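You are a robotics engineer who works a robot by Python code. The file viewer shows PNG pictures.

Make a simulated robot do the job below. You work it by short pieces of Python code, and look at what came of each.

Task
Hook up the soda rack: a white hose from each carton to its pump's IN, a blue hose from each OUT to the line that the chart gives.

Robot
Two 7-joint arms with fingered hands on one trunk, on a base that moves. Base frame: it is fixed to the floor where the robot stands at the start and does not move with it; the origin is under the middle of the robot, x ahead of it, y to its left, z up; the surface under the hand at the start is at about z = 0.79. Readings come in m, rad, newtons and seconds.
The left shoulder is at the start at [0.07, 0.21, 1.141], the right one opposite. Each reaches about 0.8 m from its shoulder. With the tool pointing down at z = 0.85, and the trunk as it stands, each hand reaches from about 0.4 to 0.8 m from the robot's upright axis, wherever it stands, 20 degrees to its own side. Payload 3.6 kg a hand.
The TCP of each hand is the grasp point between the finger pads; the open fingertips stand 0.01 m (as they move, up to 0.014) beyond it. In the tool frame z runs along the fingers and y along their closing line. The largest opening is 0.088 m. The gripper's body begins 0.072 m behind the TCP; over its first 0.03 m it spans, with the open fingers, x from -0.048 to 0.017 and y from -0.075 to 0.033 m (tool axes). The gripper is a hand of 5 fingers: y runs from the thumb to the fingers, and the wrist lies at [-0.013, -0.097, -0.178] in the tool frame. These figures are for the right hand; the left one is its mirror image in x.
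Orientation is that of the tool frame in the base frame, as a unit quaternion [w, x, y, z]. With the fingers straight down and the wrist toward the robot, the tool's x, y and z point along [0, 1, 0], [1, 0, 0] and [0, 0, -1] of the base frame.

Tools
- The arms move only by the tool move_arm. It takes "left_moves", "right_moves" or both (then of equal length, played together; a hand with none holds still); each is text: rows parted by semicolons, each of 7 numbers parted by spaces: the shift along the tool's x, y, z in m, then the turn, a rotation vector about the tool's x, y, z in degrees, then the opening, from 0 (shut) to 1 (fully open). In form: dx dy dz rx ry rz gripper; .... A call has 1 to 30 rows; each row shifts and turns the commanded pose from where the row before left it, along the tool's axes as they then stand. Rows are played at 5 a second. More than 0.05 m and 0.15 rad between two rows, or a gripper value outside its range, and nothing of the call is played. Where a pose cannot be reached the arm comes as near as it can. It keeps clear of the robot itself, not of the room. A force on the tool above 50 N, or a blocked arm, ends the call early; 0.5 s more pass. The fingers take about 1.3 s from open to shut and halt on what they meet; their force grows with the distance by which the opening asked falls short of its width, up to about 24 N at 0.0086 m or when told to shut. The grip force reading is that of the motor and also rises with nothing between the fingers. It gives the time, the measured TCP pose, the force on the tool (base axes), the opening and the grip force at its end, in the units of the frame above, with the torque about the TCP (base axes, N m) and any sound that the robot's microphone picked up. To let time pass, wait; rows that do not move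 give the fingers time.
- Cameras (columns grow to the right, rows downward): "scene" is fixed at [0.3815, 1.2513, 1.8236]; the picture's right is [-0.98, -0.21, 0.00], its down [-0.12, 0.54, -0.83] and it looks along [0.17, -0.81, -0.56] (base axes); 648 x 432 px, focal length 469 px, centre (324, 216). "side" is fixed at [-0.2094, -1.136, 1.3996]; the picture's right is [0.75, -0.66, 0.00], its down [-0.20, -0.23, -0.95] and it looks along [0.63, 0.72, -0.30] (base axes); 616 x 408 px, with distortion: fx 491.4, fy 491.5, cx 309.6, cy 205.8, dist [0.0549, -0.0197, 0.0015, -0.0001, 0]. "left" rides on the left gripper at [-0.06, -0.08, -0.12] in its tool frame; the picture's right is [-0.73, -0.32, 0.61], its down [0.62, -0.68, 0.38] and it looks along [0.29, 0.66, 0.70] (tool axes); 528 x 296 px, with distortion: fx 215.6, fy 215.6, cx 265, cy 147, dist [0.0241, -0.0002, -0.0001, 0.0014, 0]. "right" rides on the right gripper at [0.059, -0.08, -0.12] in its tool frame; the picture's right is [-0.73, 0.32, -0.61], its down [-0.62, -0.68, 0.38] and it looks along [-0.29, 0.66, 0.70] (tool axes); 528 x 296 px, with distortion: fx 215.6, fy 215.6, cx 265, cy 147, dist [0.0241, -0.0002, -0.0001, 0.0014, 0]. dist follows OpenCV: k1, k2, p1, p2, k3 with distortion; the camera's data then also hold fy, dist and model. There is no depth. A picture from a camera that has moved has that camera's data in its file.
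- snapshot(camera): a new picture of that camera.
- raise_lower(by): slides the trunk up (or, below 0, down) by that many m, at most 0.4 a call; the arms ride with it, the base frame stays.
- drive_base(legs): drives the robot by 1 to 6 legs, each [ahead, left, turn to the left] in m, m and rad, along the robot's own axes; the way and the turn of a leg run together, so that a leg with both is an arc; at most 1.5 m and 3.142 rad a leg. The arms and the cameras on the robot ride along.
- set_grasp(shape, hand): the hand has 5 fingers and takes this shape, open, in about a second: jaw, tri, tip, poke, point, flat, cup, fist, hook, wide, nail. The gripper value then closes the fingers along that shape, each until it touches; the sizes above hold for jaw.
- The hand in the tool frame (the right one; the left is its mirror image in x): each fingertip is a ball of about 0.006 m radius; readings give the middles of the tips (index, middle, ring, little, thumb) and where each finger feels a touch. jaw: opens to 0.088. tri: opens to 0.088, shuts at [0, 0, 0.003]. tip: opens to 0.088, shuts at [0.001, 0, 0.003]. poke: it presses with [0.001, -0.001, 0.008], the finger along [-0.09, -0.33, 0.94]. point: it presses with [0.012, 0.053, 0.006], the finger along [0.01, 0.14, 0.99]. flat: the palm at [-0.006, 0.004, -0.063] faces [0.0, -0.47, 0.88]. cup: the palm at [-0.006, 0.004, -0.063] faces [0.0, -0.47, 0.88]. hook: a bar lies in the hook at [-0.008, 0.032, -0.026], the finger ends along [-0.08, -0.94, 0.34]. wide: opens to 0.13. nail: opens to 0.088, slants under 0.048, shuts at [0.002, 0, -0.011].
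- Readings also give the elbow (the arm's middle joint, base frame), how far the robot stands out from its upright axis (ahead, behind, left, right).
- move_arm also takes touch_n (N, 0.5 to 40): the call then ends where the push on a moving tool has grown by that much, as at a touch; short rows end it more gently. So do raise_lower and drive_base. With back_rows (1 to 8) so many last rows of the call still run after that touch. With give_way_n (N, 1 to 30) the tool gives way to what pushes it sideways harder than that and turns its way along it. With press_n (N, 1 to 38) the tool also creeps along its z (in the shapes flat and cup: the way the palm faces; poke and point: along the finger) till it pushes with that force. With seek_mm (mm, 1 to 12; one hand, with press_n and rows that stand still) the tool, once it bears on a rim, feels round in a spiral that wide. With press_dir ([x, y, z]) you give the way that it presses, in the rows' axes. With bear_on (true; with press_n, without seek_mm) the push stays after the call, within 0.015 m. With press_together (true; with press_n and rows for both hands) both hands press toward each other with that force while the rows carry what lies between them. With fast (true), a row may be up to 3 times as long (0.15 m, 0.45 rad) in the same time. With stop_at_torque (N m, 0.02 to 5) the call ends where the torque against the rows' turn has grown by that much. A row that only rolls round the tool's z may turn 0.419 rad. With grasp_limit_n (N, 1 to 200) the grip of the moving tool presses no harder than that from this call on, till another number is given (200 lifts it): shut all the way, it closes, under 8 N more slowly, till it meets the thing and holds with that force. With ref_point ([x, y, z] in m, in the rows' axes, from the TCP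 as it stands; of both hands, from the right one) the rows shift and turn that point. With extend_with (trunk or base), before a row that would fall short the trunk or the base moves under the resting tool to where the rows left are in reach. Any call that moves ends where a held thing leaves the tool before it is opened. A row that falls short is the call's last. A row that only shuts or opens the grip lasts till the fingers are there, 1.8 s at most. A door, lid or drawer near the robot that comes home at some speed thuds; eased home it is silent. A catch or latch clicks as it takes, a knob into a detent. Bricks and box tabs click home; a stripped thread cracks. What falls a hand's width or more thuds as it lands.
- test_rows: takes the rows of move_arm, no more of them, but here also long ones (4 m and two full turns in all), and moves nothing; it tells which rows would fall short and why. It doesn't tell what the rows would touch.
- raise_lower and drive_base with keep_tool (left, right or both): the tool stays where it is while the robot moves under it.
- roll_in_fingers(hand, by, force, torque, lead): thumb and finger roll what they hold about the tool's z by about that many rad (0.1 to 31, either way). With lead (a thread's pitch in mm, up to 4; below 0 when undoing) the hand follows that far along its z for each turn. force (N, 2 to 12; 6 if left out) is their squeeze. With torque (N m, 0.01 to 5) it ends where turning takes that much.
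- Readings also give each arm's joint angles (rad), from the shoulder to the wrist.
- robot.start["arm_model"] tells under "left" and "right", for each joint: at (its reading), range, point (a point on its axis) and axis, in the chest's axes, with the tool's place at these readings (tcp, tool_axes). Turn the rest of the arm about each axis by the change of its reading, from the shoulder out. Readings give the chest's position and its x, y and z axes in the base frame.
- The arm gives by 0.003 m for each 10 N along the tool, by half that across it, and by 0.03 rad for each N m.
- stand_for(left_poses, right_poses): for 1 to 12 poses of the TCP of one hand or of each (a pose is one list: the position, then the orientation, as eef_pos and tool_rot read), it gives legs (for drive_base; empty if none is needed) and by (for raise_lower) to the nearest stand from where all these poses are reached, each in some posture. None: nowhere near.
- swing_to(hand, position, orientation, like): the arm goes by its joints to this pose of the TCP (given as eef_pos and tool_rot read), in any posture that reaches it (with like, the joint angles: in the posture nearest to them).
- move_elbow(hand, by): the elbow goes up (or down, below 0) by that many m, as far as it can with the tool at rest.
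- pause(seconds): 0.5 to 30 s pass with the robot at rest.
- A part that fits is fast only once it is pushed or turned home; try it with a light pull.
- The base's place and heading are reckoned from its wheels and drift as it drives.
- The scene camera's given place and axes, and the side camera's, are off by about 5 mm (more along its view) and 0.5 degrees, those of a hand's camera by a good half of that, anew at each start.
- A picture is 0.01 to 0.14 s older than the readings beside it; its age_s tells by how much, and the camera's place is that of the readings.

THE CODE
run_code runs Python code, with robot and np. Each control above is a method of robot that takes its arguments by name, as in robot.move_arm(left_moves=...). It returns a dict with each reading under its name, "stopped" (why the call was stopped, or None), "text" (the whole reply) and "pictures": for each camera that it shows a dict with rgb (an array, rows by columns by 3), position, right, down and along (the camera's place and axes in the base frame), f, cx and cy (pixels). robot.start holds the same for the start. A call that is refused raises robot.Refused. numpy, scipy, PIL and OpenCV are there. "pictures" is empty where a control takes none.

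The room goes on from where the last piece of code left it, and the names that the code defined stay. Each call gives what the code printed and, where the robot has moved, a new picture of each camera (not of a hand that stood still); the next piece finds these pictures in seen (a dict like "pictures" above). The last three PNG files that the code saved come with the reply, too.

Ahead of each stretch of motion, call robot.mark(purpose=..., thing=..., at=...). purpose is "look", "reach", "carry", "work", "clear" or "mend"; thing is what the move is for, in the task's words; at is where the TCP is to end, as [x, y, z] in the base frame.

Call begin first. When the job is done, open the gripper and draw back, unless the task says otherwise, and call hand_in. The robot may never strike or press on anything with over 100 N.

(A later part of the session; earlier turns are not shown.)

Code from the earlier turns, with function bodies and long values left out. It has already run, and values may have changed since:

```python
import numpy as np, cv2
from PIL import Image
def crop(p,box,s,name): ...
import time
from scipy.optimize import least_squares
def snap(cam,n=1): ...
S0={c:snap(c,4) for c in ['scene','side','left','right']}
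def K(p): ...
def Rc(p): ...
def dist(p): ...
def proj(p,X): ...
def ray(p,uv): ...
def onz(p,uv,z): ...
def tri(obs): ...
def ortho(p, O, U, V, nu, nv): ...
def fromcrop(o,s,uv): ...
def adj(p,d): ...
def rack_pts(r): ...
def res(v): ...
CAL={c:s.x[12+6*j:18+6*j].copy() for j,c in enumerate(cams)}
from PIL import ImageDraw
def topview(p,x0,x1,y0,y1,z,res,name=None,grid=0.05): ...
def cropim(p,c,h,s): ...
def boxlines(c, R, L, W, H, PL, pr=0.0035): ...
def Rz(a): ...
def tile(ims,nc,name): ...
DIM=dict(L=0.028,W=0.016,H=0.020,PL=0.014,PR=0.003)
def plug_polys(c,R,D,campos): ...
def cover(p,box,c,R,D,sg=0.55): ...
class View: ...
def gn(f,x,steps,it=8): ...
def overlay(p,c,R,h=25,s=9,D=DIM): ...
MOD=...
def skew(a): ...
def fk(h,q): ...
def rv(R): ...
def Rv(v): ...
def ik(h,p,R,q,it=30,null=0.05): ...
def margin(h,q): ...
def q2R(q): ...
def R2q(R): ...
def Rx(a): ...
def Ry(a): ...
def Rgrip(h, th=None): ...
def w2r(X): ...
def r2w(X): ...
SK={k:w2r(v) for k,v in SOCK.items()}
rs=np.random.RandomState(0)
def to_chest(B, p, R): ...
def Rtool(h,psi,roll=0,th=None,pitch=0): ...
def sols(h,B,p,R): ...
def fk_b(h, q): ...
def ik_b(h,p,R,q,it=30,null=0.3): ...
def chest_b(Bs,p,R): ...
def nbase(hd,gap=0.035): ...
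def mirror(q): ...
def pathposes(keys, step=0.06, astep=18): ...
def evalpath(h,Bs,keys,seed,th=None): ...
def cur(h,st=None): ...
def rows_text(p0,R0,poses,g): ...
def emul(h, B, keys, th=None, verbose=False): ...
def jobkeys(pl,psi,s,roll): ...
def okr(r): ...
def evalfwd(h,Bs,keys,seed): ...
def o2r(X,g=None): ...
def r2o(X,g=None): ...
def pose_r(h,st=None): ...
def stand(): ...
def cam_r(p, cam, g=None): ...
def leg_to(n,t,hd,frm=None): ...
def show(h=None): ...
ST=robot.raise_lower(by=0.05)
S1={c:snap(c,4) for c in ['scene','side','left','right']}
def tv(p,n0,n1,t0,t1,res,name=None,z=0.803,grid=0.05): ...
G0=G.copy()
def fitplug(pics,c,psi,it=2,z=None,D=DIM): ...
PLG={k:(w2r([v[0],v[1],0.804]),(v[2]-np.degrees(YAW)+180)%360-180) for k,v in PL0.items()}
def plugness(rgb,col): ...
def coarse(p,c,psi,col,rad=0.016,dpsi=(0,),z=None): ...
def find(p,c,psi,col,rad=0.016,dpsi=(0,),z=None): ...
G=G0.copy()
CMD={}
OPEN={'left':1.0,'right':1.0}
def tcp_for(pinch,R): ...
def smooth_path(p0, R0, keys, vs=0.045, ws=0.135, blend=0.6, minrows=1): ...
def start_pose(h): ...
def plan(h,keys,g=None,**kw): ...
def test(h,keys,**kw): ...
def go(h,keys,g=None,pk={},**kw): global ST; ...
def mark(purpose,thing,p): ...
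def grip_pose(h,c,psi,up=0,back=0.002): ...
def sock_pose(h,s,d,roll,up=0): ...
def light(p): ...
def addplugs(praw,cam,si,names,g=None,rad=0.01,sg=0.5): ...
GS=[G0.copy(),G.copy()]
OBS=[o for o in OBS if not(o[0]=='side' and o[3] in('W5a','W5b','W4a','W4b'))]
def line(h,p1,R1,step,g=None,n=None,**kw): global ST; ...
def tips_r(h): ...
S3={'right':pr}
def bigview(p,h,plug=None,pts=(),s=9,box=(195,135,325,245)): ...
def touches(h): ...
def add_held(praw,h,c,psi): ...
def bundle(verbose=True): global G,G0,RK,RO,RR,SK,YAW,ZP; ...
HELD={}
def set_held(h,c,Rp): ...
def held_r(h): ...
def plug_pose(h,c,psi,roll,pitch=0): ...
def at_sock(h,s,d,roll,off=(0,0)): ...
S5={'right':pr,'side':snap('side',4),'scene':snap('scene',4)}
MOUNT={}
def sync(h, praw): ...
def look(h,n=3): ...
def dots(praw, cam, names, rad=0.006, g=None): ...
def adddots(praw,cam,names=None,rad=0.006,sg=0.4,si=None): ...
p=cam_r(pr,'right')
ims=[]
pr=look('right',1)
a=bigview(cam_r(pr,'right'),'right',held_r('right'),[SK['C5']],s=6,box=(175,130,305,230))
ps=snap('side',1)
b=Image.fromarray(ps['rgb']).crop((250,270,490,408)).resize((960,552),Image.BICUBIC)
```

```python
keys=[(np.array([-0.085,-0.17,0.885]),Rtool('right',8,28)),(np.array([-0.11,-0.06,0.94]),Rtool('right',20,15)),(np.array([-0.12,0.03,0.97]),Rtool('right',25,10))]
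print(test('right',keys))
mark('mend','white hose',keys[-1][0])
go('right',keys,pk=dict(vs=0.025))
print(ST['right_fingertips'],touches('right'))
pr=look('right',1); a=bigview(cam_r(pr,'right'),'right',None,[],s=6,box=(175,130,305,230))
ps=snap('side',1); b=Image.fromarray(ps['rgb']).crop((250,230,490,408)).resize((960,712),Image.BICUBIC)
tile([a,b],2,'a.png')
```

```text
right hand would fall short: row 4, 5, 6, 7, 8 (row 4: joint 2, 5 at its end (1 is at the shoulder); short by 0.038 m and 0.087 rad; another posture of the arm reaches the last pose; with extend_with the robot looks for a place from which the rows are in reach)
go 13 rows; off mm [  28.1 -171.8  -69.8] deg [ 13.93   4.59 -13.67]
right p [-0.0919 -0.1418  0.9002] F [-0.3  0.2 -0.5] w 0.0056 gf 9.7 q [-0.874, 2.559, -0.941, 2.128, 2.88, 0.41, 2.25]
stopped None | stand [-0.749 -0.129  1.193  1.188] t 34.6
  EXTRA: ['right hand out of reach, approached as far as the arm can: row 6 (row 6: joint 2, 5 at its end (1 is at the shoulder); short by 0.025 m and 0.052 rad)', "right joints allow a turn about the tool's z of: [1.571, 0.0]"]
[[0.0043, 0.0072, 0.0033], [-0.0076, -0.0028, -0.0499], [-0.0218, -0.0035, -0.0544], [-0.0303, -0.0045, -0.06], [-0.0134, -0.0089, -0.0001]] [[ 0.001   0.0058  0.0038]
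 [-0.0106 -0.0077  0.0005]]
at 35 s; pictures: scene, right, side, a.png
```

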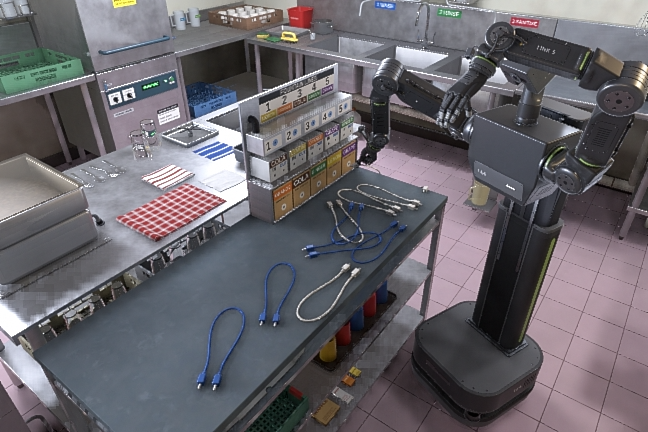

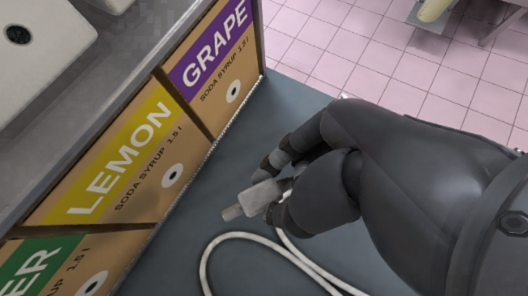

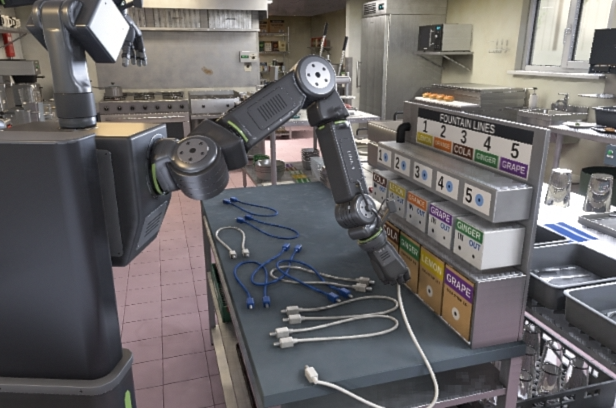

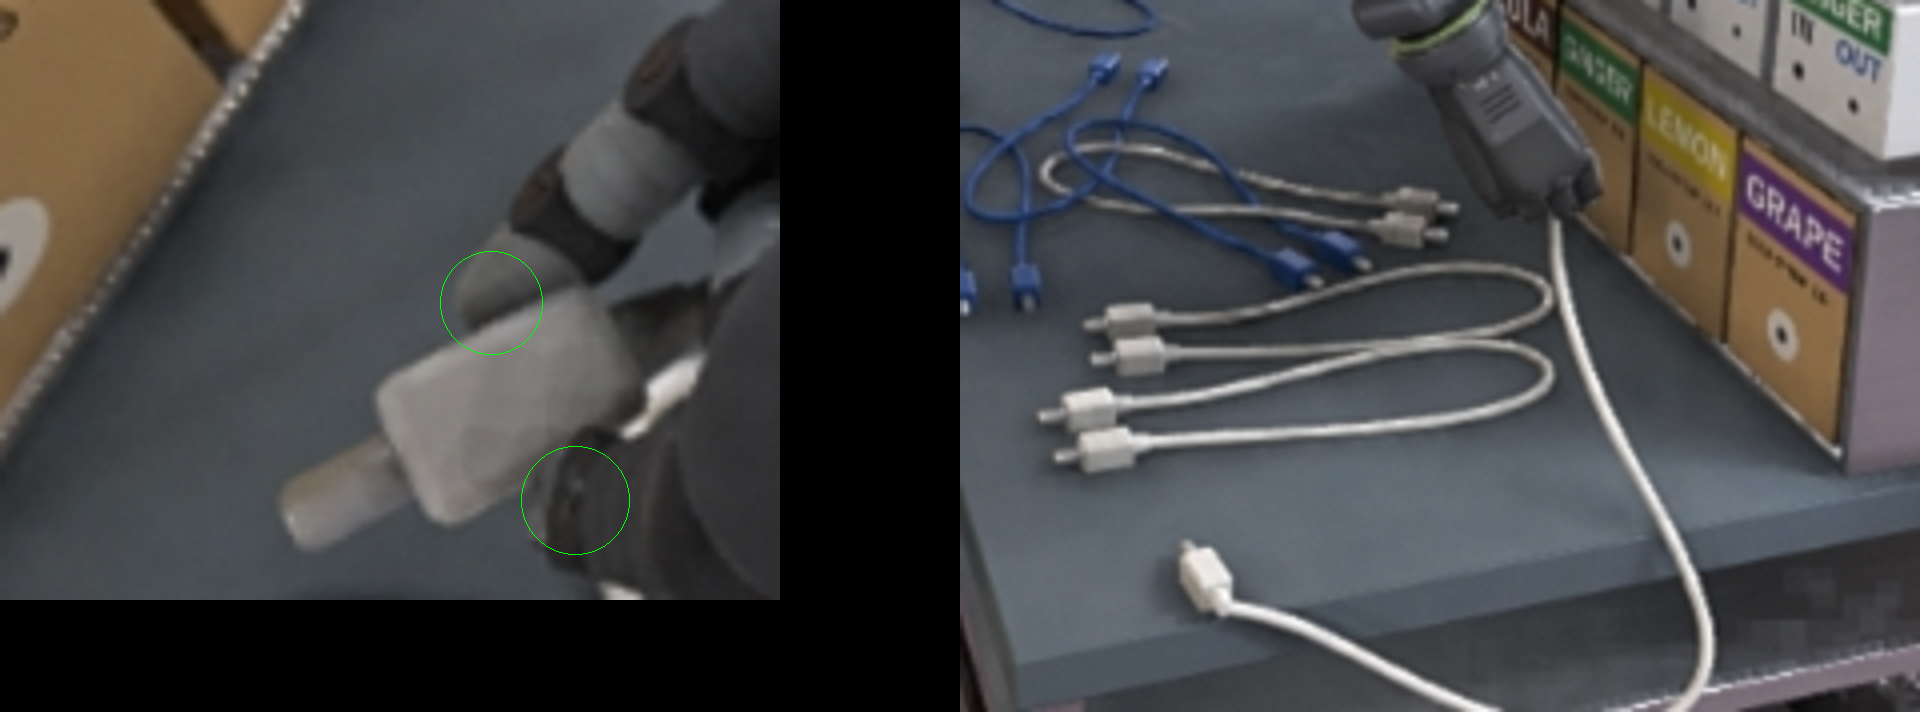

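```python
pr=look('right',2); adddots(pr,'right',['C5','C4','C3','O4','I4']); bundle()
def drive(n,t,hd,legs=None,**kw):
    global ST
    legs=legs or [leg_to(n,t,hd)]
    before=ST['robot x, y, heading']; ST=robot.drive_base(legs=legs,**kw); CMD.clear(); GS.append(G.copy())
    print('drove',np.round(legs,3).tolist(),'stand',stand().round(3),ST['stopped'])
b=stand(); mark('mend','white hose',pose_r('right')[0]+[0,0.1,0])
drive(b[0],b[1]+0.10,b[2]); show('right')
for ps in (30,45,60):
    print(ps,test('right',[(np.array([-0.12,0.0,0.91]),Rtool('right',ps,10)),(np.array([-0.12,-0.05,0.81]),Rtool('right',ps,0))]))
```

```text
{'C5': ([-1.1, 2.9], 1.5), 'C4': ([-1.3, 2.6], 1.5), 'C3': ([-1.2, 2.3], 1.0)}
rack [ 0.7636 -0.4087 -0.4244  0.112   0.8377  0.9833  1.099   0.0131  0.0283  0.025  -0.0001 -0.0049] ZP 0.798 G [ 0.7609 -0.4229 -0.4412 -0.0004] [0.0007 0.0005 0.0022 0.0004]
left [ 0.0015  0.0016 -0.0045  0.0053 -0.0078 -0.0001] [0.002  0.0024 0.002  0.0032 0.0031 0.0022]
right [-0.0006  0.0002  0.0057  0.0027  0.003  -0.004 ] [0.0005 0.0006 0.0008 0.0016 0.0017 0.0017]
rms [0.4, 0.4, 0.5, 0.5, 0.3, 0.6, 0.6, 1.2, 0.5, 2.7, 1.0]
drove [[0.093, 0.037, 0.0]] stand [-0.747 -0.028  1.195  1.189] None
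right p [-0.0918 -0.0401  0.9014] F [ 0.8 -0.4 -0.2] w 0.0056 gf 10.4 q [-0.869, 2.555, -0.942, 2.128, 2.876, 0.414, 2.25]
stopped None | stand [-0.747 -0.028  1.195  1.189] t 36.5
30 right hand would fall short: row 1, 2, 3, 4, 5, 6, 7 (row 1: joint 2, 5 at its end (1 is at the shoulder); short by 0.007 m and 0.052 rad; another posture of the arm reaches the last pose; with extend_with the robot looks for a place from which the rows are in reach)
45 right hand would fall short: row 2, 4, 6, 7, 8, 9 (row 2: joint 2, 5 at its end (1 is at the shoulder); short by 0.011 m and 0.122 rad; another posture of the arm reaches the last pose; with extend_with the robot looks for a place from which the rows are in reach)
60 every row is in reach
at 37 s; pictures: scene, right, left, side
```

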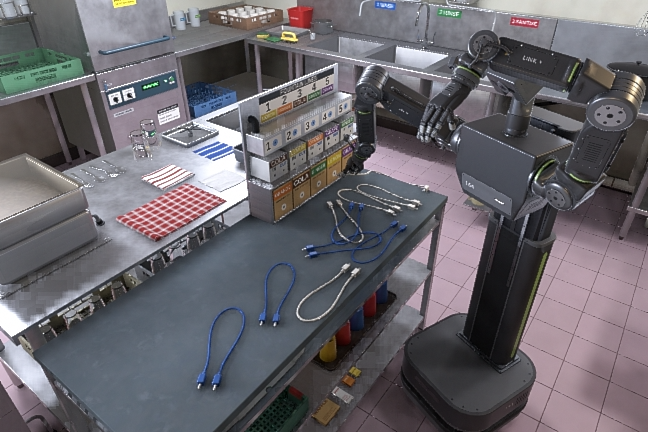

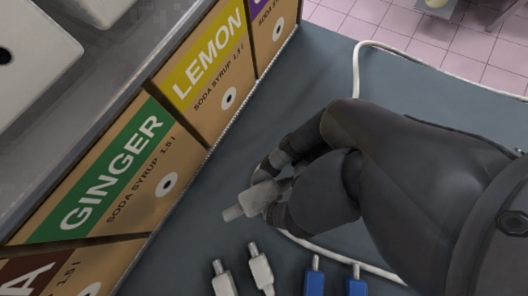

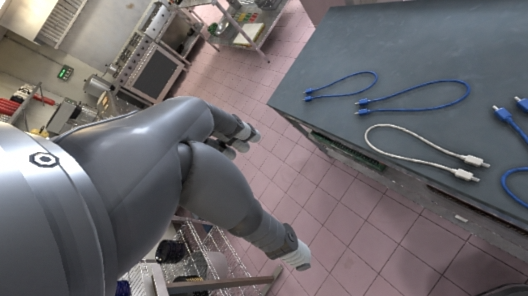

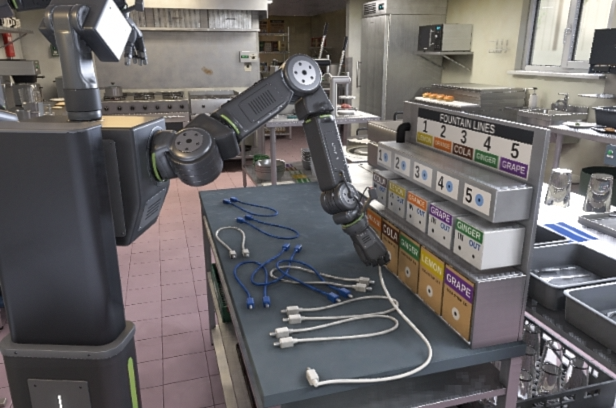

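```python
def rel(h,st,p):
    pt,R=cur(h,st); return R.T@(p['position']-pt),np.degrees(rv(R.T@Rc(p).T@MOUNT[h][1].T))
def fkw(h,st):
    x,R,_,_=fk(h,np.array(st[h+'_joint angles'])); A=np.array(st['chest axes']).T; return np.array(st['chest position'])+A@x,A@R
for h in('right','left'):
    print(h,'start',rel(h,robot.start,robot.start['pictures'][h]),fkw(h,robot.start)[0]-cur(h,robot.start)[0])
    print(h,'seen',rel(h,ST,seen[h]),fkw(h,ST)[0]-cur(h)[0])
    for i in range(3): print(h,'snap',rel(h,ST,snap(h)))
for nm,pp,pt,q in[('S3',S3['right'],[0.3926,-0.483,0.8],[-0.29,0.151,0.944,0.044])]:
    print(nm,rel('right',{'right_eef_pos':pt,'right_tool_rot':q},pp))
print(ST['right_eef_pos'],ST['right_tool_rot'],ST['pictures'].keys())
for o in OBS[-4:]: print(o[3],o[2]['position'])
print(S5['right']['position'])
```

```text
right start (array([ 0.0594, -0.0777, -0.1196]), array([0., 0., 0.])) [-0.0017  0.0002  0.0006]
right seen (array([ 0.0592, -0.0814, -0.1173]), array([-0.1277, -0.0366,  0.0185])) [-0.0013 -0.001   0.0008]
right snap (array([ 0.0592, -0.0814, -0.1173]), array([-0.1277, -0.0366,  0.0185]))
right snap (array([ 0.0592, -0.0814, -0.1173]), array([-0.1277, -0.0366,  0.0185]))
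right snap (array([ 0.0592, -0.0814, -0.1173]), array([-0.1277, -0.0366,  0.0185]))
left start (array([-0.0593, -0.0803, -0.1197]), array([0., 0., 0.])) [-0.0037  0.001   0.0012]
left seen (array([-0.058 , -0.0744, -0.1188]), array([ 0.3091, -0.0161, -0.156 ])) [-0.0017  0.0003  0.0011]
left snap (array([-0.058 , -0.0744, -0.1188]), array([ 0.3091, -0.0161, -0.156 ]))
left snap (array([-0.058 , -0.0744, -0.1188]), array([ 0.3091, -0.0161, -0.156 ]))
left snap (array([-0.058 , -0.0744, -0.1188]), array([ 0.3091, -0.0161, -0.156 ]))
S3 (array([ 0.0596, -0.0788, -0.1201]), array([-0.0325,  0.0576,  0.2314]))
[0.6607, -0.4199, 0.901] [-0.17, 0.919, -0.176, 0.31] dict_keys([])
C5 [ 0.5968 -0.608   0.9947]
C5 [ 0.6037 -0.4897  1.0542]
C4 [ 0.6037 -0.4897  1.0542]
C3 [ 0.6037 -0.4897  1.0542]
[ 0.5968 -0.608   0.9946]
at 37 s; pictures: none, as the robot has not moved
```

```python
ST=robot.pause(seconds=0.5)
for h in('right','left'):
    p=snap(h); print(h,rel(h,ST,p),fkw(h,ST)[0]-cur(h)[0],ST[h+'_eef_pos'],p['position'])
print(ST['chest position'],ST['chest axes'],ST['robot x, y, heading']); print(seen['right']['position'],seen['left']['position'])
print(ST['right_fingertips'],touches('right'))
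```

```text
right (array([ 0.0611, -0.0796, -0.1196]), array([-0.0611, -0.0342,  0.0476])) [-0.0024 -0.0002  0.0024] [0.6617, -0.4191, 0.9003] [ 0.6494 -0.3992  1.0547]
left (array([-0.0588, -0.0785, -0.1183]), array([ 0.0766, -0.148 , -0.0994])) [-0.0023  0.0006  0.002 ] [0.3439, 0.1777, 1.3667] [0.3276 0.0809 1.4849]
[0.074, -0.1291, 1.1903] [[0.7284, 0.6851, -0.0018], [-0.6851, 0.7284, 0.0013], [0.0022, 0.0003, 1.0]] [0.0734, -0.1291, 0.754]
[ 0.6488 -0.3975  1.0535] [0.3284 0.0825 1.4854]
[[0.0043, 0.0072, 0.0033], [-0.0076, -0.0028, -0.0499], [-0.0218, -0.0035, -0.0544], [-0.0303, -0.0045, -0.06], [-0.0134, -0.0089, -0.0001]] [[ 0.001   0.0045  0.0024]
 [-0.0104 -0.0074  0.0005]]
at 37 s; pictures: scene, side
```

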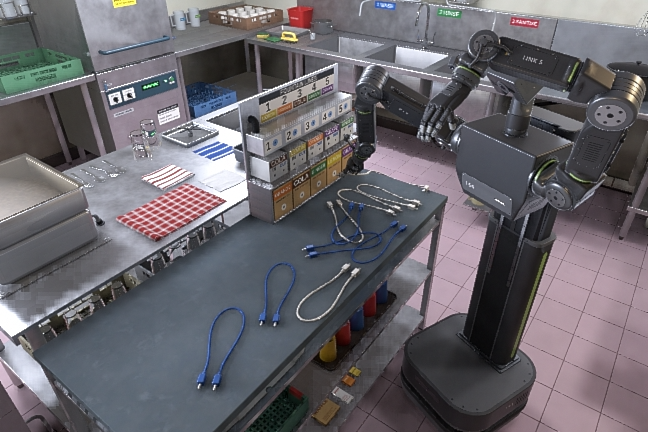

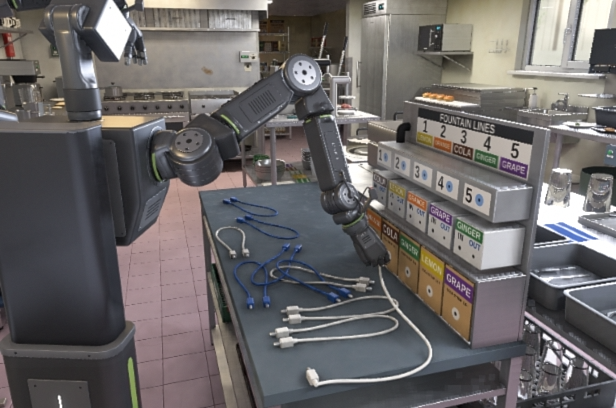

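```python
def swivel(h,B,p,R,q0,n=14,step=0.12):
    pc,Rc_=to_chest(B,p,R); q,e,pts=ik(h,pc,Rc_,np.array(q0,float),it=25,null=0); out=[]
    rng=MOD[h]['rng'].copy(); MOD[h]['rng']=rng*1.6+np.array([[-.5,.5]]*7)
    try:
        q,e,pts=ik(h,pc,Rc_,q,it=25,null=0)
        for sg in(-1,1):
            qq=q.copy();prev=None
            for k in range(n):
                x,Rr,pts,axs=fk(h,qq); J=np.r_[np.cross(axs,x-pts).T,axs.T]; v=np.linalg.svd(J)[2][-1]
                if prev is None: v=v*np.sign(np.cross(axs[:3],pts[3]-pts[:3])[:,2]@v[:3])*sg
                elif v@prev<0: v=-v
                prev=v; 
                m=np.minimum(qq-rng[:,0],rng[:,1]-qq)
                if k or sg>0: out.append((sg*k,pts[3][2]+B[3],m.min(),qq.copy()))
                qq,e,pts=ik(h,pc,Rc_,qq+v*step*2,it=5,null=0)
    finally: MOD[h]['rng']=rng
    return sorted(out,key=lambda a:a[0])
q0=ST['right_joint angles']
for nm,(p,R) in{'now':pose_r('right'),'down':(np.array([-0.12,-0.045,0.81]),Rtool('right',30,5)),'C4':sock_pose('right','C4',0,35),'C5':sock_pose('right','C5',0,25)}.items():
    print(nm)
    for k,z,m,q in swivel('right',stand(),p,R,q0)[::2]:
        if m>-0.15: print('  ',k,round(z,2),round(m,2),q.round(2))
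```

```text
now
   -3 1.29 -0.14 [-1.13  2.71 -0.97  2.11  2.51  0.53  2.82]
   -1 1.32 -0.04 [-0.96  2.6  -0.94  2.11  2.74  0.43  2.46]
   1 1.34 -0.13 [-0.83  2.52 -0.93  2.11  2.99  0.39  2.1 ]
down
C4
   -3 1.27 0.14 [-0.96  2.17 -0.93  1.67  2.32  0.31  2.86]
   -1 1.27 0.3 [-0.78  2.1  -0.97  1.67  2.56  0.23  2.5 ]
   1 1.28 0.02 [-0.64  2.05 -1.01  1.67  2.84  0.19  2.15]
C5
   -3 1.24 0.13 [-1.02  2.04 -1.06  1.56  2.25  0.33  2.83]
   -1 1.26 0.39 [-0.76  1.99 -1.16  1.56  2.44  0.24  2.51]
   1 1.26 0.18 [-0.56  1.96 -1.26  1.56  2.69  0.19  2.17]
   3 1.27 -0.1 [-0.4   1.94 -1.34  1.56  2.96  0.17  1.83]
at 37 s; pictures: none, as the robot has not moved
```

```python
for h,m in(('right',[0.059,-0.08,-0.12]),('left',[-0.06,-0.08,-0.12])):
    MOUNT[h]=(np.array([0.0595 if h=='right' else -0.0595,-0.0797,-0.1197]),MOUNT[h][1])
a=tv(cam_r(S0['right'],'right',G0),-0.46,0.0,-0.32,0.12,0.0007,z=0.796)
b=tv(cam_r(snap('side',3),'side'),-0.46,0.0,-0.32,0.12,0.0007,z=0.796)
tile([a,b],2,'a.png')
for ps in (45,50,55,60):
  for roll in(0,15):
    print(ps,roll,test('right',[(np.array([-0.115,-0.04,0.87]),Rtool('right',ps,roll)),(np.array([-0.12,-0.045,0.805]),Rtool('right',ps,roll))])[:60])
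```

```text
45 0 right hand would fall short: row 2, 3, 4, 5, 6, 7, 8 (row 2:
45 15 every row is in reach
50 0 right hand would fall short: row 2, 3, 4, 6, 7, 8, 9 (row 2:
50 15 every row is in reach
55 0 right hand would fall short: row 2, 5, 7, 8, 9 (row 2: joint
55 15 every row is in reach
60 0 right hand would fall short: row 10 (row 10: joint 1, 5 at i
60 15 every row is in reach
at 37 s; pictures: scene, side, a.png
```

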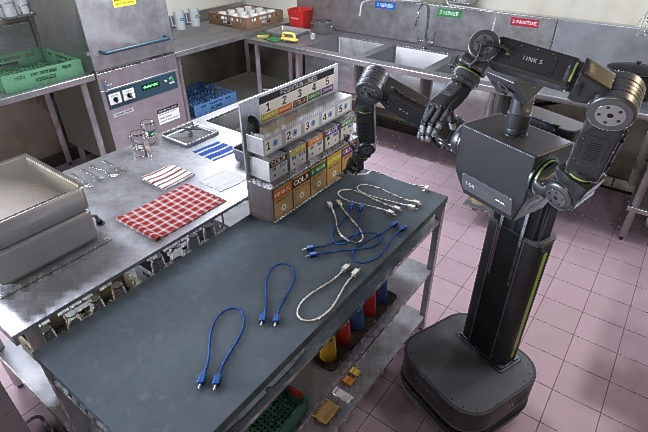

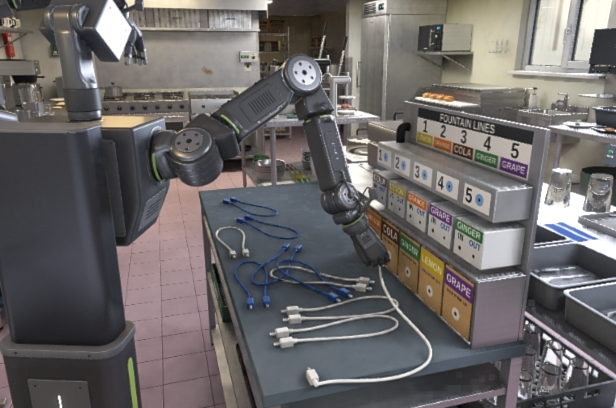

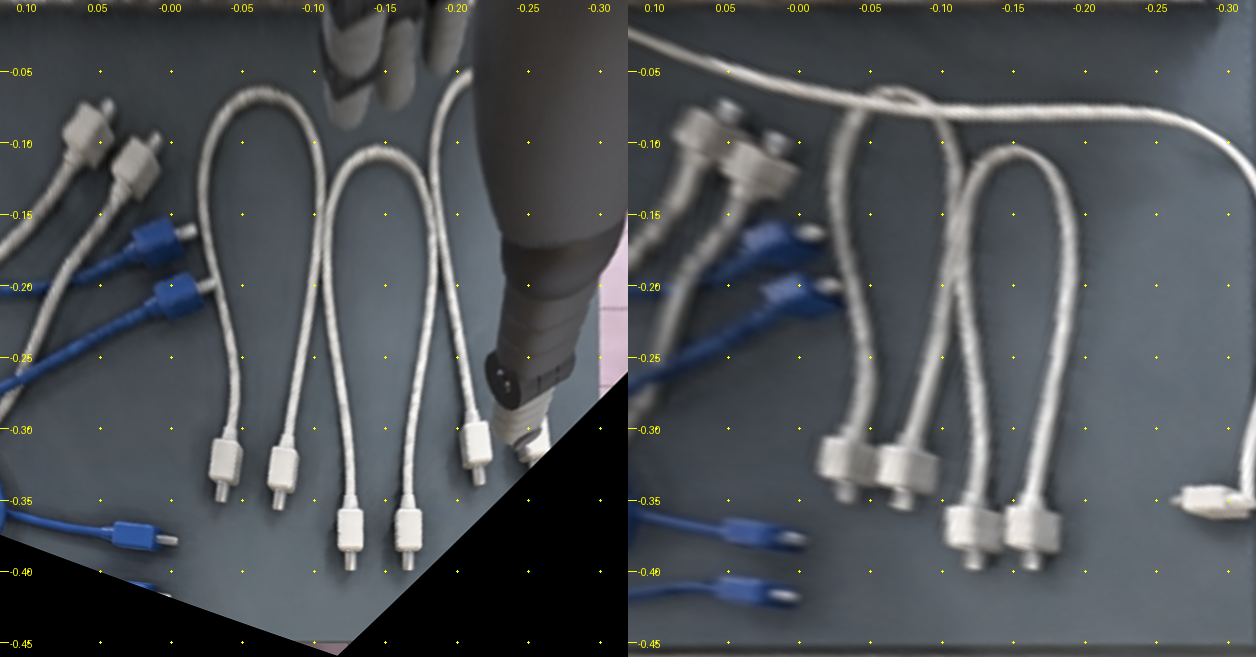

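```python
LOG=[]
def go(h,keys,g=None,pk={},check=True,**kw):
    global ST
    if check:
        t=test(h,keys,**pk)
        if 'every row is in reach' not in t: print('NOT MOVED:',t); return False
    p0,R0,poses,gs=plan(h,keys,g,**pk); ok=True
    for a in range(0,len(poses),30):
        ch=poses[a:a+30]
        ST=robot.move_arm(**{h+'_moves':rows_text(p0,R0,ch,gs[a:a+30])},**kw)
        p0,R0=ch[-1]; OPEN[h]=gs[a:a+30][-1]; CMD[h]=(r2o(p0),Rz(G[2])@R0)
        if ST['stopped'] or 'short' in ST['text']: CMD.pop(h); ok=False; break
    p,R=pose_r(h); print(f'go {len(poses)} rows; off mm',((p-poses[-1][0])*1000).round(1),'deg',np.degrees(rv(R@poses[-1][1].T)).round(2)); show(h); return ok
def show(h=None):
    for k in(['left','right'] if h is None else [h]):
        p,R=pose_r(k); print(k,'p',p,'F',(np.array(ST[k+'_contact_force'])@Rz(G[2])).round(1),'w',ST[k+'_gripper_width'],'gf',ST[k+'_grip_force'],'q',np.round(ST[k+'_joint angles'],2),'t',ST['time_s'])
        t=touches(k)
        if t is not None: print('   tips',(np.array(ST[k+'_fingertips'])[[0,4]]*1000).round(1).tolist(),'touch',(t*1000).round(1).tolist())
    known=('time_s','left_','right_','trunk travel','robot x','stands out','chest ','right joints allow','left joints allow')
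    ex=[l for l in ST['text'].split('\n') if not l.startswith(known)]
    if ex: print('  EXTRA:',ex)
keys=[(np.array([-0.11,0.04,0.94]),Rtool('right',55,20)),(np.array([-0.095,0.19,0.92]),Rtool('right',60,15)),(np.array([-0.09,0.22,0.86]),Rtool('right',60,12)),(np.array([-0.09,0.22,0.818]),Rtool('right',60,10))]
mark('mend','white hose',keys[-1][0])
go('right',keys,pk=dict(vs=0.03))
```

```text
NOT MOVED: right hand would fall short: row 9, 10, 11, 12, 13, 14, 15 (row 9: joint 2, 5 at its end (1 is at the shoulder); short by 0.01 m and 0.017 rad; another posture of the arm reaches the last pose; with extend_with the robot looks for a place from which the rows are in reach)
at 37 s; pictures: scene, side
```

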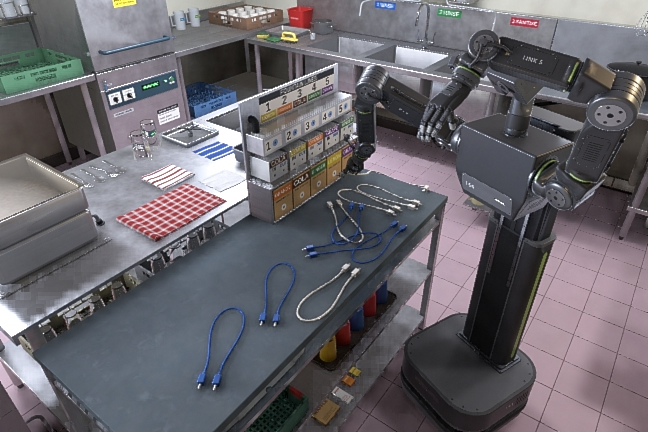

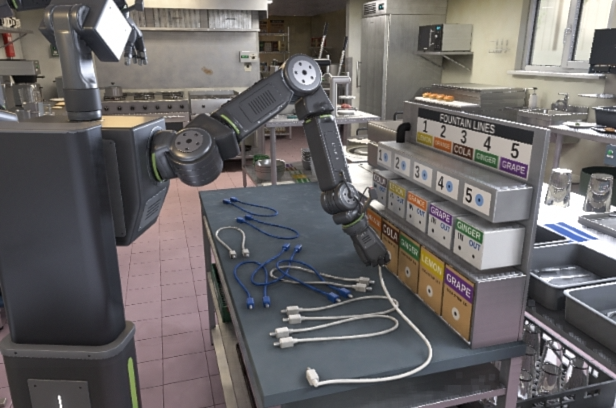

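```python
def postures(h,B,p,R,n=80,it=45,top=5):
    rng=MOD[h]['rng']; q=rs.uniform(rng[:,0]+0.2,rng[:,1]-0.2,(n,7)); Bs=np.tile(np.array(B,float),(n,1)); pc,Rc_=chest_b(Bs,p,R)
    q,m,pts=ik_b(h,pc,Rc_,q,it=it); out=[]
    for i in np.argsort(-m):
        if m[i]<0.02: break
        if all(np.abs(q[i]-o[1]).max()>0.7 for o in out): out.append((m[i],q[i],pts[i,3]))
    return out[:top]
b=stand()
for nm,(p,R) in{'left spot 60':(np.array([-0.09,0.22,0.81]),Rtool('right',60,0)),'left spot 85':(np.array([-0.09,0.22,0.81]),Rtool('right',85,0)),'C4':sock_pose('right','C4',0,35),'C4r0':sock_pose('right','C4',0,10),'I4':sock_pose('right','I4',0,35),'C5':sock_pose('right','C5',0,35),'C3':sock_pose('right','C3',0,40),'W2a':grip_pose('right',*PLG['W2a']),'W1a':grip_pose('right',*PLG['W1a'])}.items():
    print(nm)
    for m,q,e in postures('right',b,p,R): print('  ',round(m,2),q.round(2),(Rz(b[2])@e+[b[0],b[1],b[3]]).round(2))
for ps,roll in((70,15),(80,15),(70,25)):
    keys=[(np.array([-0.11,0.04,0.94]),Rtool('right',55,25)),(np.array([-0.095,0.19,0.92]),Rtool('right',ps,roll)),(np.array([-0.09,0.22,0.86]),Rtool('right',ps,roll)),(np.array([-0.09,0.22,0.805]),Rtool('right',ps,roll))]
    print(ps,roll,test('right',keys)[:110])
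```

```text
left spot 60
   0.36 [ 0.23 -0.03  0.7   1.7  -0.47 -1.05  1.22] [-0.48  0.04  0.9 ]
   0.26 [ 1.49 -0.12  2.31  1.7   0.01 -0.45 -0.94] [-0.43  0.25  1.15]
   0.25 [ 0.35 -0.15  0.87  1.7   2.62  0.97 -2.1 ] [-0.5   0.08  0.91]
   0.19 [ 0.57  1.27 -1.16  1.7   0.29 -1.22  2.79] [-0.24 -0.08  1.1 ]
   0.12 [-0.01  0.96 -0.25  1.7   0.07 -1.3   2.36] [-0.29 -0.11  1.01]
left spot 85
   0.63 [-0.1   1.28 -0.43  1.69  0.19 -0.79  2.37] [-0.25 -0.13  1.09]
   0.5 [-0.21  0.71  0.22  1.69  0.21 -0.91  1.58] [-0.34 -0.13  0.96]
   0.4 [ 0.09  0.16  0.69  1.69  0.1  -1.02  0.8 ] [-0.45 -0.02  0.89]
   0.35 [ 1.37 -0.05  2.17  1.69 -0.21 -0.91 -0.95] [-0.41  0.23  1.11]
   0.34 [ 0.59  1.42 -1.28  1.69  0.15 -0.75  2.66] [-0.23 -0.11  1.13]
C4
   0.65 [ 0.47  1.92 -1.61  1.67 -2.22  0.41  0.46] [-0.26 -0.18  1.26]
   0.62 [-0.06  1.94 -1.29  1.67  0.7  -0.26 -2.26] [-0.25 -0.14  1.28]
   0.52 [-0.6   2.04 -1.03  1.67 -0.21 -0.19 -1.11] [-0.23 -0.07  1.28]
   0.51 [ 1.28  2.01 -2.06  1.67 -2.18  0.68  0.09] [-0.3  -0.25  1.21]
   0.47 [ 1.37  0.56  2.09  1.67 -0.88 -0.91  0.57] [-0.27  0.11  1.13]
C4r0
   0.66 [ 1.09  0.26  1.9   1.67 -1.06 -0.72  0.97] [-0.34  0.15  1.05]
   0.65 [ 1.08  0.25  1.9   1.67  2.08  0.73 -2.16] [-0.34  0.15  1.05]
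   0.64 [-0.39  1.92 -0.86  1.67 -2.1   0.77  0.46] [-0.23 -0.1   1.26]
   0.44 [-0.67  2.02 -0.74  1.67  1.09 -0.64 -2.56] [-0.23 -0.06  1.27]
   0.42 [ 0.44  1.8  -1.42  1.67 -2.21  1.    0.27] [-0.25 -0.17  1.23]
I4
   0.71 [ 2.19  0.56  1.86  1.8  -1.51 -0.58  0.61] [-0.28  0.08  1.33]
   0.53 [ 1.86  0.49  1.77  1.8   1.81  0.88 -2.47] [-0.28  0.13  1.26]
   0.36 [ 0.69  2.2  -1.38  1.8  -1.74  0.75 -0.11] [-0.32 -0.23  1.32]
   0.22 [-0.08  2.34 -1.22  1.8  -1.24  0.22 -0.21] [-0.3  -0.11  1.38]
   0.18 [-0.23  2.38 -1.21  1.8   2.35 -0.12  2.57] [-0.29 -0.07  1.39]
C5
   0.66 [-0.02  1.91 -1.64  1.5  -1.12 -0.16 -0.45] [-0.25 -0.15  1.27]
   0.63 [ 0.36  1.93 -1.85  1.5  -0.29 -0.06 -1.42] [-0.26 -0.18  1.27]
   0.62 [ 0.47  1.94 -1.91  1.5   0.4  -0.06 -2.16] [-0.27 -0.19  1.26]
   0.61 [ 2.29  1.18  1.95  1.5  -1.2  -0.45 -0.04] [-0.23 -0.08  1.24]
   0.6 [ 0.19  1.92 -1.76  1.5   2.27  0.1   2.37] [-0.26 -0.17  1.27]
C3
   0.7 [ 0.45  1.8  -1.34  1.69 -2.16  0.61  0.47] [-0.25 -0.16  1.23]
   0.66 [ 1.19  1.81 -1.91  1.69 -2.19  0.76  0.31] [-0.26 -0.2   1.2 ]
   0.59 [-0.48  1.98 -0.76  1.69  0.86 -0.34 -2.22] [-0.23 -0.09  1.27]
   0.5 [ 1.41  0.32  2.07  1.69 -0.91 -0.88  0.81] [-0.31  0.17  1.13]
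   0.48 [ 1.35  0.29  2.02  1.69  2.25  0.93 -2.28] [-0.32  0.17  1.12]
W2a
   0.53 [ 0.3   1.8  -2.03  1.83  0.57  0.88  0.66] [-0.25 -0.18  1.23]
   0.41 [-0.15  1.77 -1.67  1.83 -2.43 -0.95 -2.59] [-0.24 -0.15  1.22]
   0.38 [2.43 1.35 1.93 1.83 0.86 1.03 0.44] [-0.23 -0.12  1.21]
   0.31 [ 2.45  1.35  1.91  1.83 -2.29 -1.03 -2.69] [-0.23 -0.12  1.22]
   0.08 [ 1.06  2.02 -2.48  1.83  0.03  0.78  1.09] [-0.3  -0.25  1.23]
W1a
   0.67 [ 0.44  1.82 -1.88  1.84  0.53  0.73  0.97] [-0.25 -0.18  1.23]
   0.52 [-0.3   1.81 -1.3   1.84 -2.34 -0.85 -2.38] [-0.24 -0.13  1.23]
   0.47 [ 2.49  1.29  2.1   1.84 -2.21 -0.92 -2.46] [-0.23 -0.11  1.23]
   0.47 [2.49 1.29 2.1  1.84 0.93 0.92 0.68] [-0.23 -0.11  1.23]
   0.16 [ 1.27  2.01 -2.41  1.84 -0.12  0.66  1.49] [-0.3  -0.25  1.2 ]
70 15 right hand would fall short: row 10, 13 (row 10: joint 2, 5 at its end (1 is at the shoulder); short by 0.011 
80 15 right hand would fall short: row 13 (row 13: joint 1, 5 at its end (1 is at the shoulder); short by 0.004 m an
70 25 every row is in reach
at 37 s; pictures: scene, side
```

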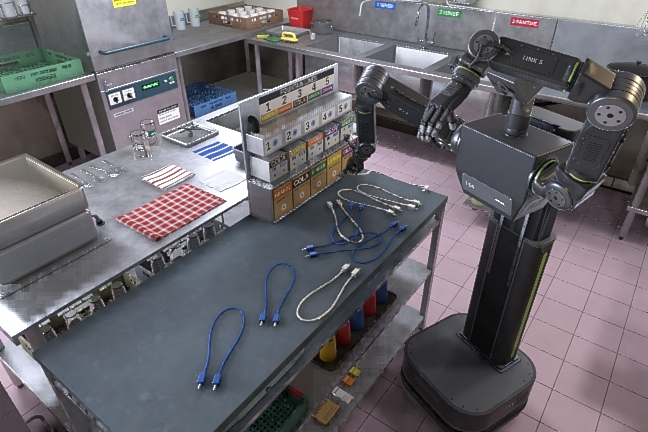

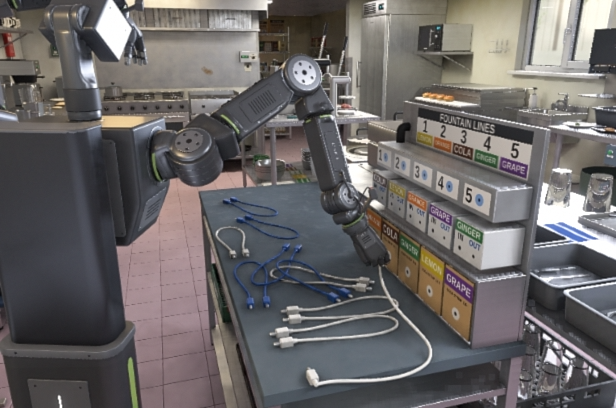

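```python
def cam_t(praw,h):
    # picture with its pose in the tool frame
    q=dict(praw); q['position']=MOUNT[h][0].copy(); q['right'],q['down'],q['along']=MOUNT[h][1].T; return adj(q,CAL[h])
def tview(praw,h,plug=None,pts=(),s=7,box=None):
    box=box or ((175,130,305,240) if h=='right' else (225,130,355,240))
    p=cam_t(praw,h); i=Image.fromarray(p['rgb']).crop(box); i=i.resize((i.width*s,i.height*s),Image.BICUBIC); d=ImageDraw.Draw(i); o=np.array(box[:2])
    T=lambda X:(proj(p,X)-o+0.5)*s-0.5
    for X in np.array(ST[h+'_fingertips'])[[0,4]]:
        u=T(X)[0]; r=0.006*p['f']/((X-p['position'])@p['along'])*s; d.ellipse([u[0]-r,u[1]-r,u[0]+r,u[1]+r],outline=(0,255,0))
    if plug is not None:
        for a,b in boxlines(plug[0],plug[1],DIM['L'],DIM['W'],DIM['H'],DIM['PL'],DIM['PR']):
            uv=T([a,b]); d.line([tuple(uv[0]),tuple(uv[1])],fill=(255,0,0))
    for X in pts:
        u=T(X)[0]; d.line([u[0]-8,u[1],u[0]+8,u[1]],fill=(255,0,255)); d.line([u[0],u[1]-8,u[0],u[1]+8],fill=(255,0,255))
    return i
pr=snap('right',3); p=cam_t(pr,'right'); ft=np.array(ST['right_fingertips'])[[0,4]]; nrm=(ft[0]-ft[1])/np.linalg.norm(ft[0]-ft[1])
# pin tip and rear of the body, read in the enlarged picture
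uv=fromcrop((175,130),6,[(295,518),(615,335)]); d=ray(p,uv); mid=ft.mean(0)
X=np.array([p['position']+dd*((mid-p['position'])@nrm)/(dd@nrm) for dd in d]); print(X,np.linalg.norm(X[0]-X[1]))
def f(x):
    R=Rgrip('right').T@Rv(x[3:]); c=x[:3]
    return np.r_[(proj(p,[c+R[:,0]*0.0275,c-R[:,0]*0.0135])-uv).ravel()/0.7,(R[:,1]+nrm)/0.05,R[:,1:].T@(c-mid)/[0.001,0.003]]
s=least_squares(f,np.r_[mid,0,0,0.7],x_scale=[.01]*3+[.3]*3); HELD['right']=(s.x[:3],Rgrip('right').T@Rv(s.x[3:])); print(s.x,s.fun.round(1))
for ps,roll in((45,15),(50,15),(45,25)): print(ps,roll,(Rtool('right',ps,roll)@HELD['right'][1]).round(2).T.tolist())
tview(pr,'right',HELD['right']).save('a.png')
```

```text
[[ 0.0012 -0.0149  0.0382]
 [-0.0037  0.0011 -0.0122]] 0.0531057555837399
[-0.0023 -0.0037  0.0025 -0.4062  0.2204  0.811 ] [ 0.1 -0.4 -0.1  0.5 -0.6  1.  -1.  -0.2  0.6]
45 15 [[-0.04, 0.99, -0.16], [-0.99, -0.05, -0.1], [-0.1, 0.16, 0.98]]
50 15 [[-0.12, 0.98, -0.16], [-0.99, -0.14, -0.1], [-0.12, 0.15, 0.98]]
45 25 [[-0.05, 1.0, -0.03], [-1.0, -0.05, 0.02], [0.02, 0.03, 1.0]]
at 37 s; pictures: a.png
```

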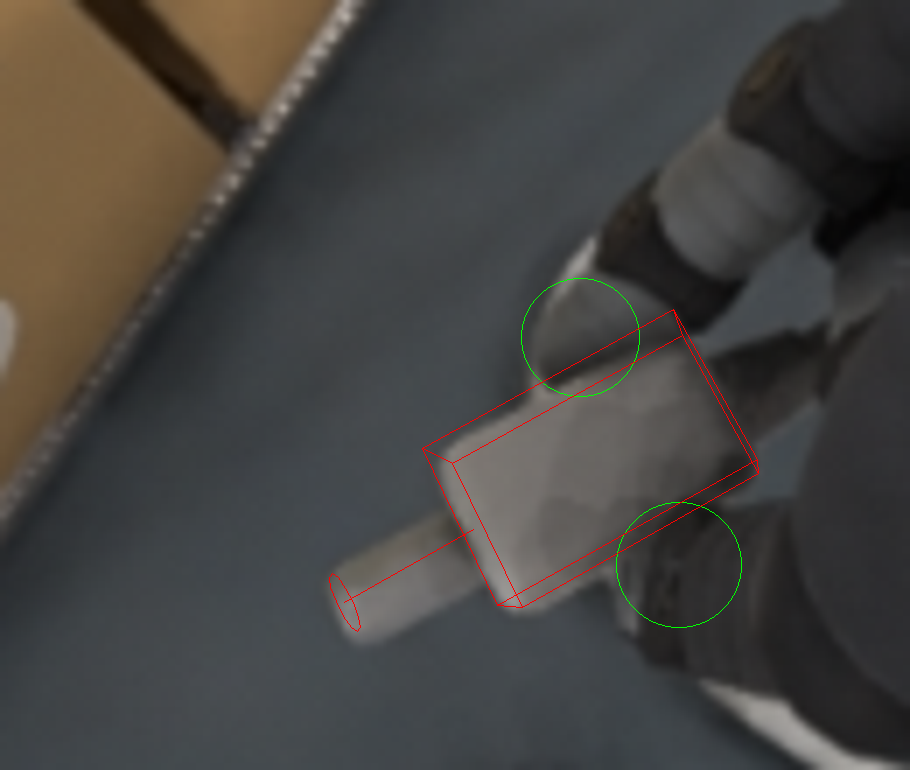

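```python
R=Rtool('right',45,17); pt=np.array([-0.135,-0.058,0.808])-R@HELD['right'][0]
mark('mend','white hose',pt)
if go('right',[(pt+[0.005,0.005,0.05],R),(pt,R)],pk=dict(vs=0.022)):
    line('right',pt,R,0.01,g=0.0,n=4,grasp_limit_n=5)
    pr=snap('right',1); tview(pr,'right').save('a.png')
```

```text
go 8 rows; off mm [ 0.8 -0.3  0.2] deg [ 0.08 -0.16  0.15]
right p [-0.1307 -0.0612  0.8104] F [ 0.2 -0.4 -0.3] w 0.0055 gf 10.4 q [-0.87  2.08 -0.87  2.05  2.79  0.84  1.42] t 39.3
   tips [[4.3, 7.2, 3.3], [-13.4, -8.9, -0.1]] touch [[0.4, 4.8, 3.1], [-11.4, -6.6, 0.7]]
right p [-0.1309 -0.0612  0.8105] F [-0.3 -0.1 -0.8] w 0.0049 gf 5.9 q [-0.87  2.08 -0.87  2.05  2.79  0.84  1.42] t 40.6
   tips [[0.9, 9.9, 4.0], [-8.8, -11.0, 2.3]] touch [[-0.9, 7.2, 3.2], [-7.0, -8.7, 1.6]]
at 41 s; pictures: scene, right, side, a.png
```

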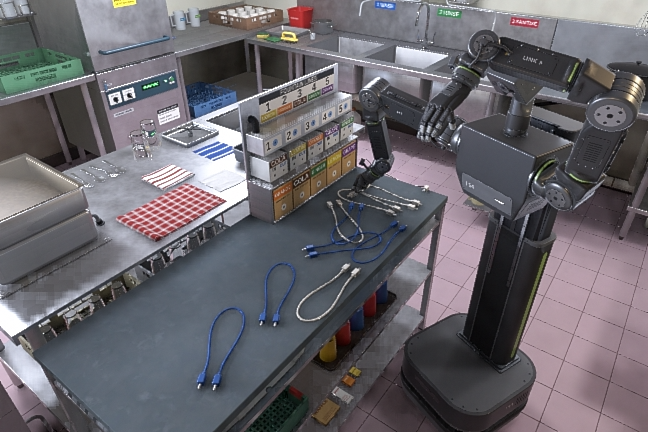

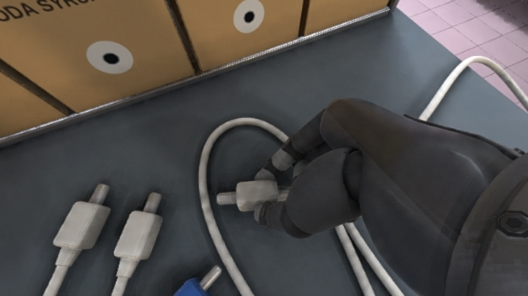

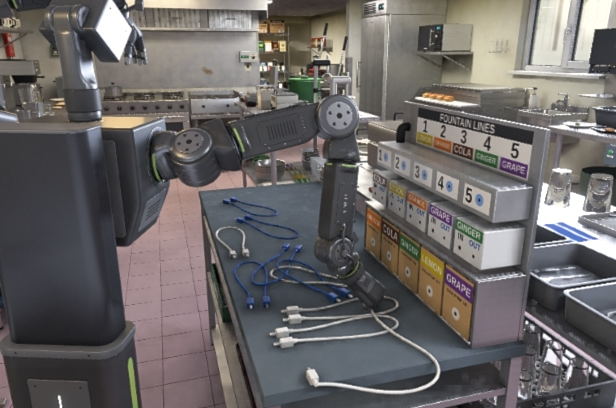

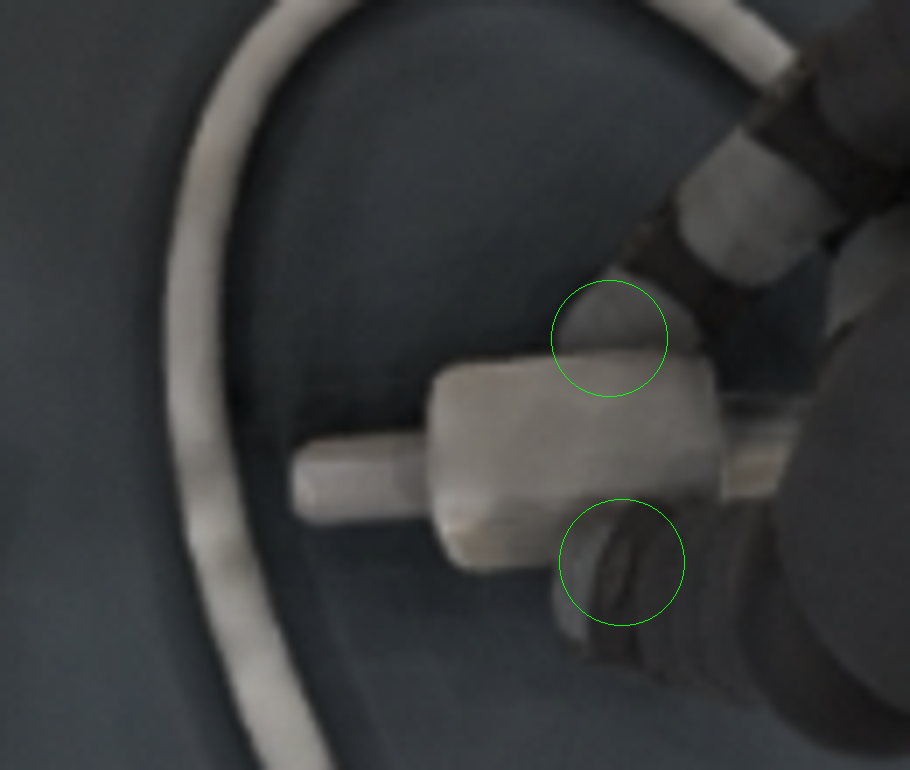

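```python
def camview(pfix,cam,praw,g,h=32,s=11,hand='right'):
    p=cam_r(pfix,cam); q=cam_r(praw,hand,g); i,o=cropim(p,proj(p,q['position'])[0],h,s); d=ImageDraw.Draw(i)
    T=lambda X:tuple((proj(p,X)[0]-o+0.5)*s-0.5)
    for ax,col in(('right',(255,0,0)),('down',(0,255,0)),('along',(0,128,255))):
        d.line([T(q['position']),T(q['position']+0.025*q[ax])],fill=col,width=2)
    d.line([T(q['position']),T(q['position']-0.025*q['right'])],fill=(255,255,0),width=2)
    return i
ps=snap('side',4); pc=snap('scene',4)
tile([camview(S1['side'],'side',S1['right'],GS[1]),camview(S5['side'],'side',S5['right'],GS[1]),camview(ps,'side',pr,G),camview(S0['scene'],'scene',S0['right'],GS[0],22,16)],2,'a.png')
```

```text
at 41 s; pictures: a.png
```

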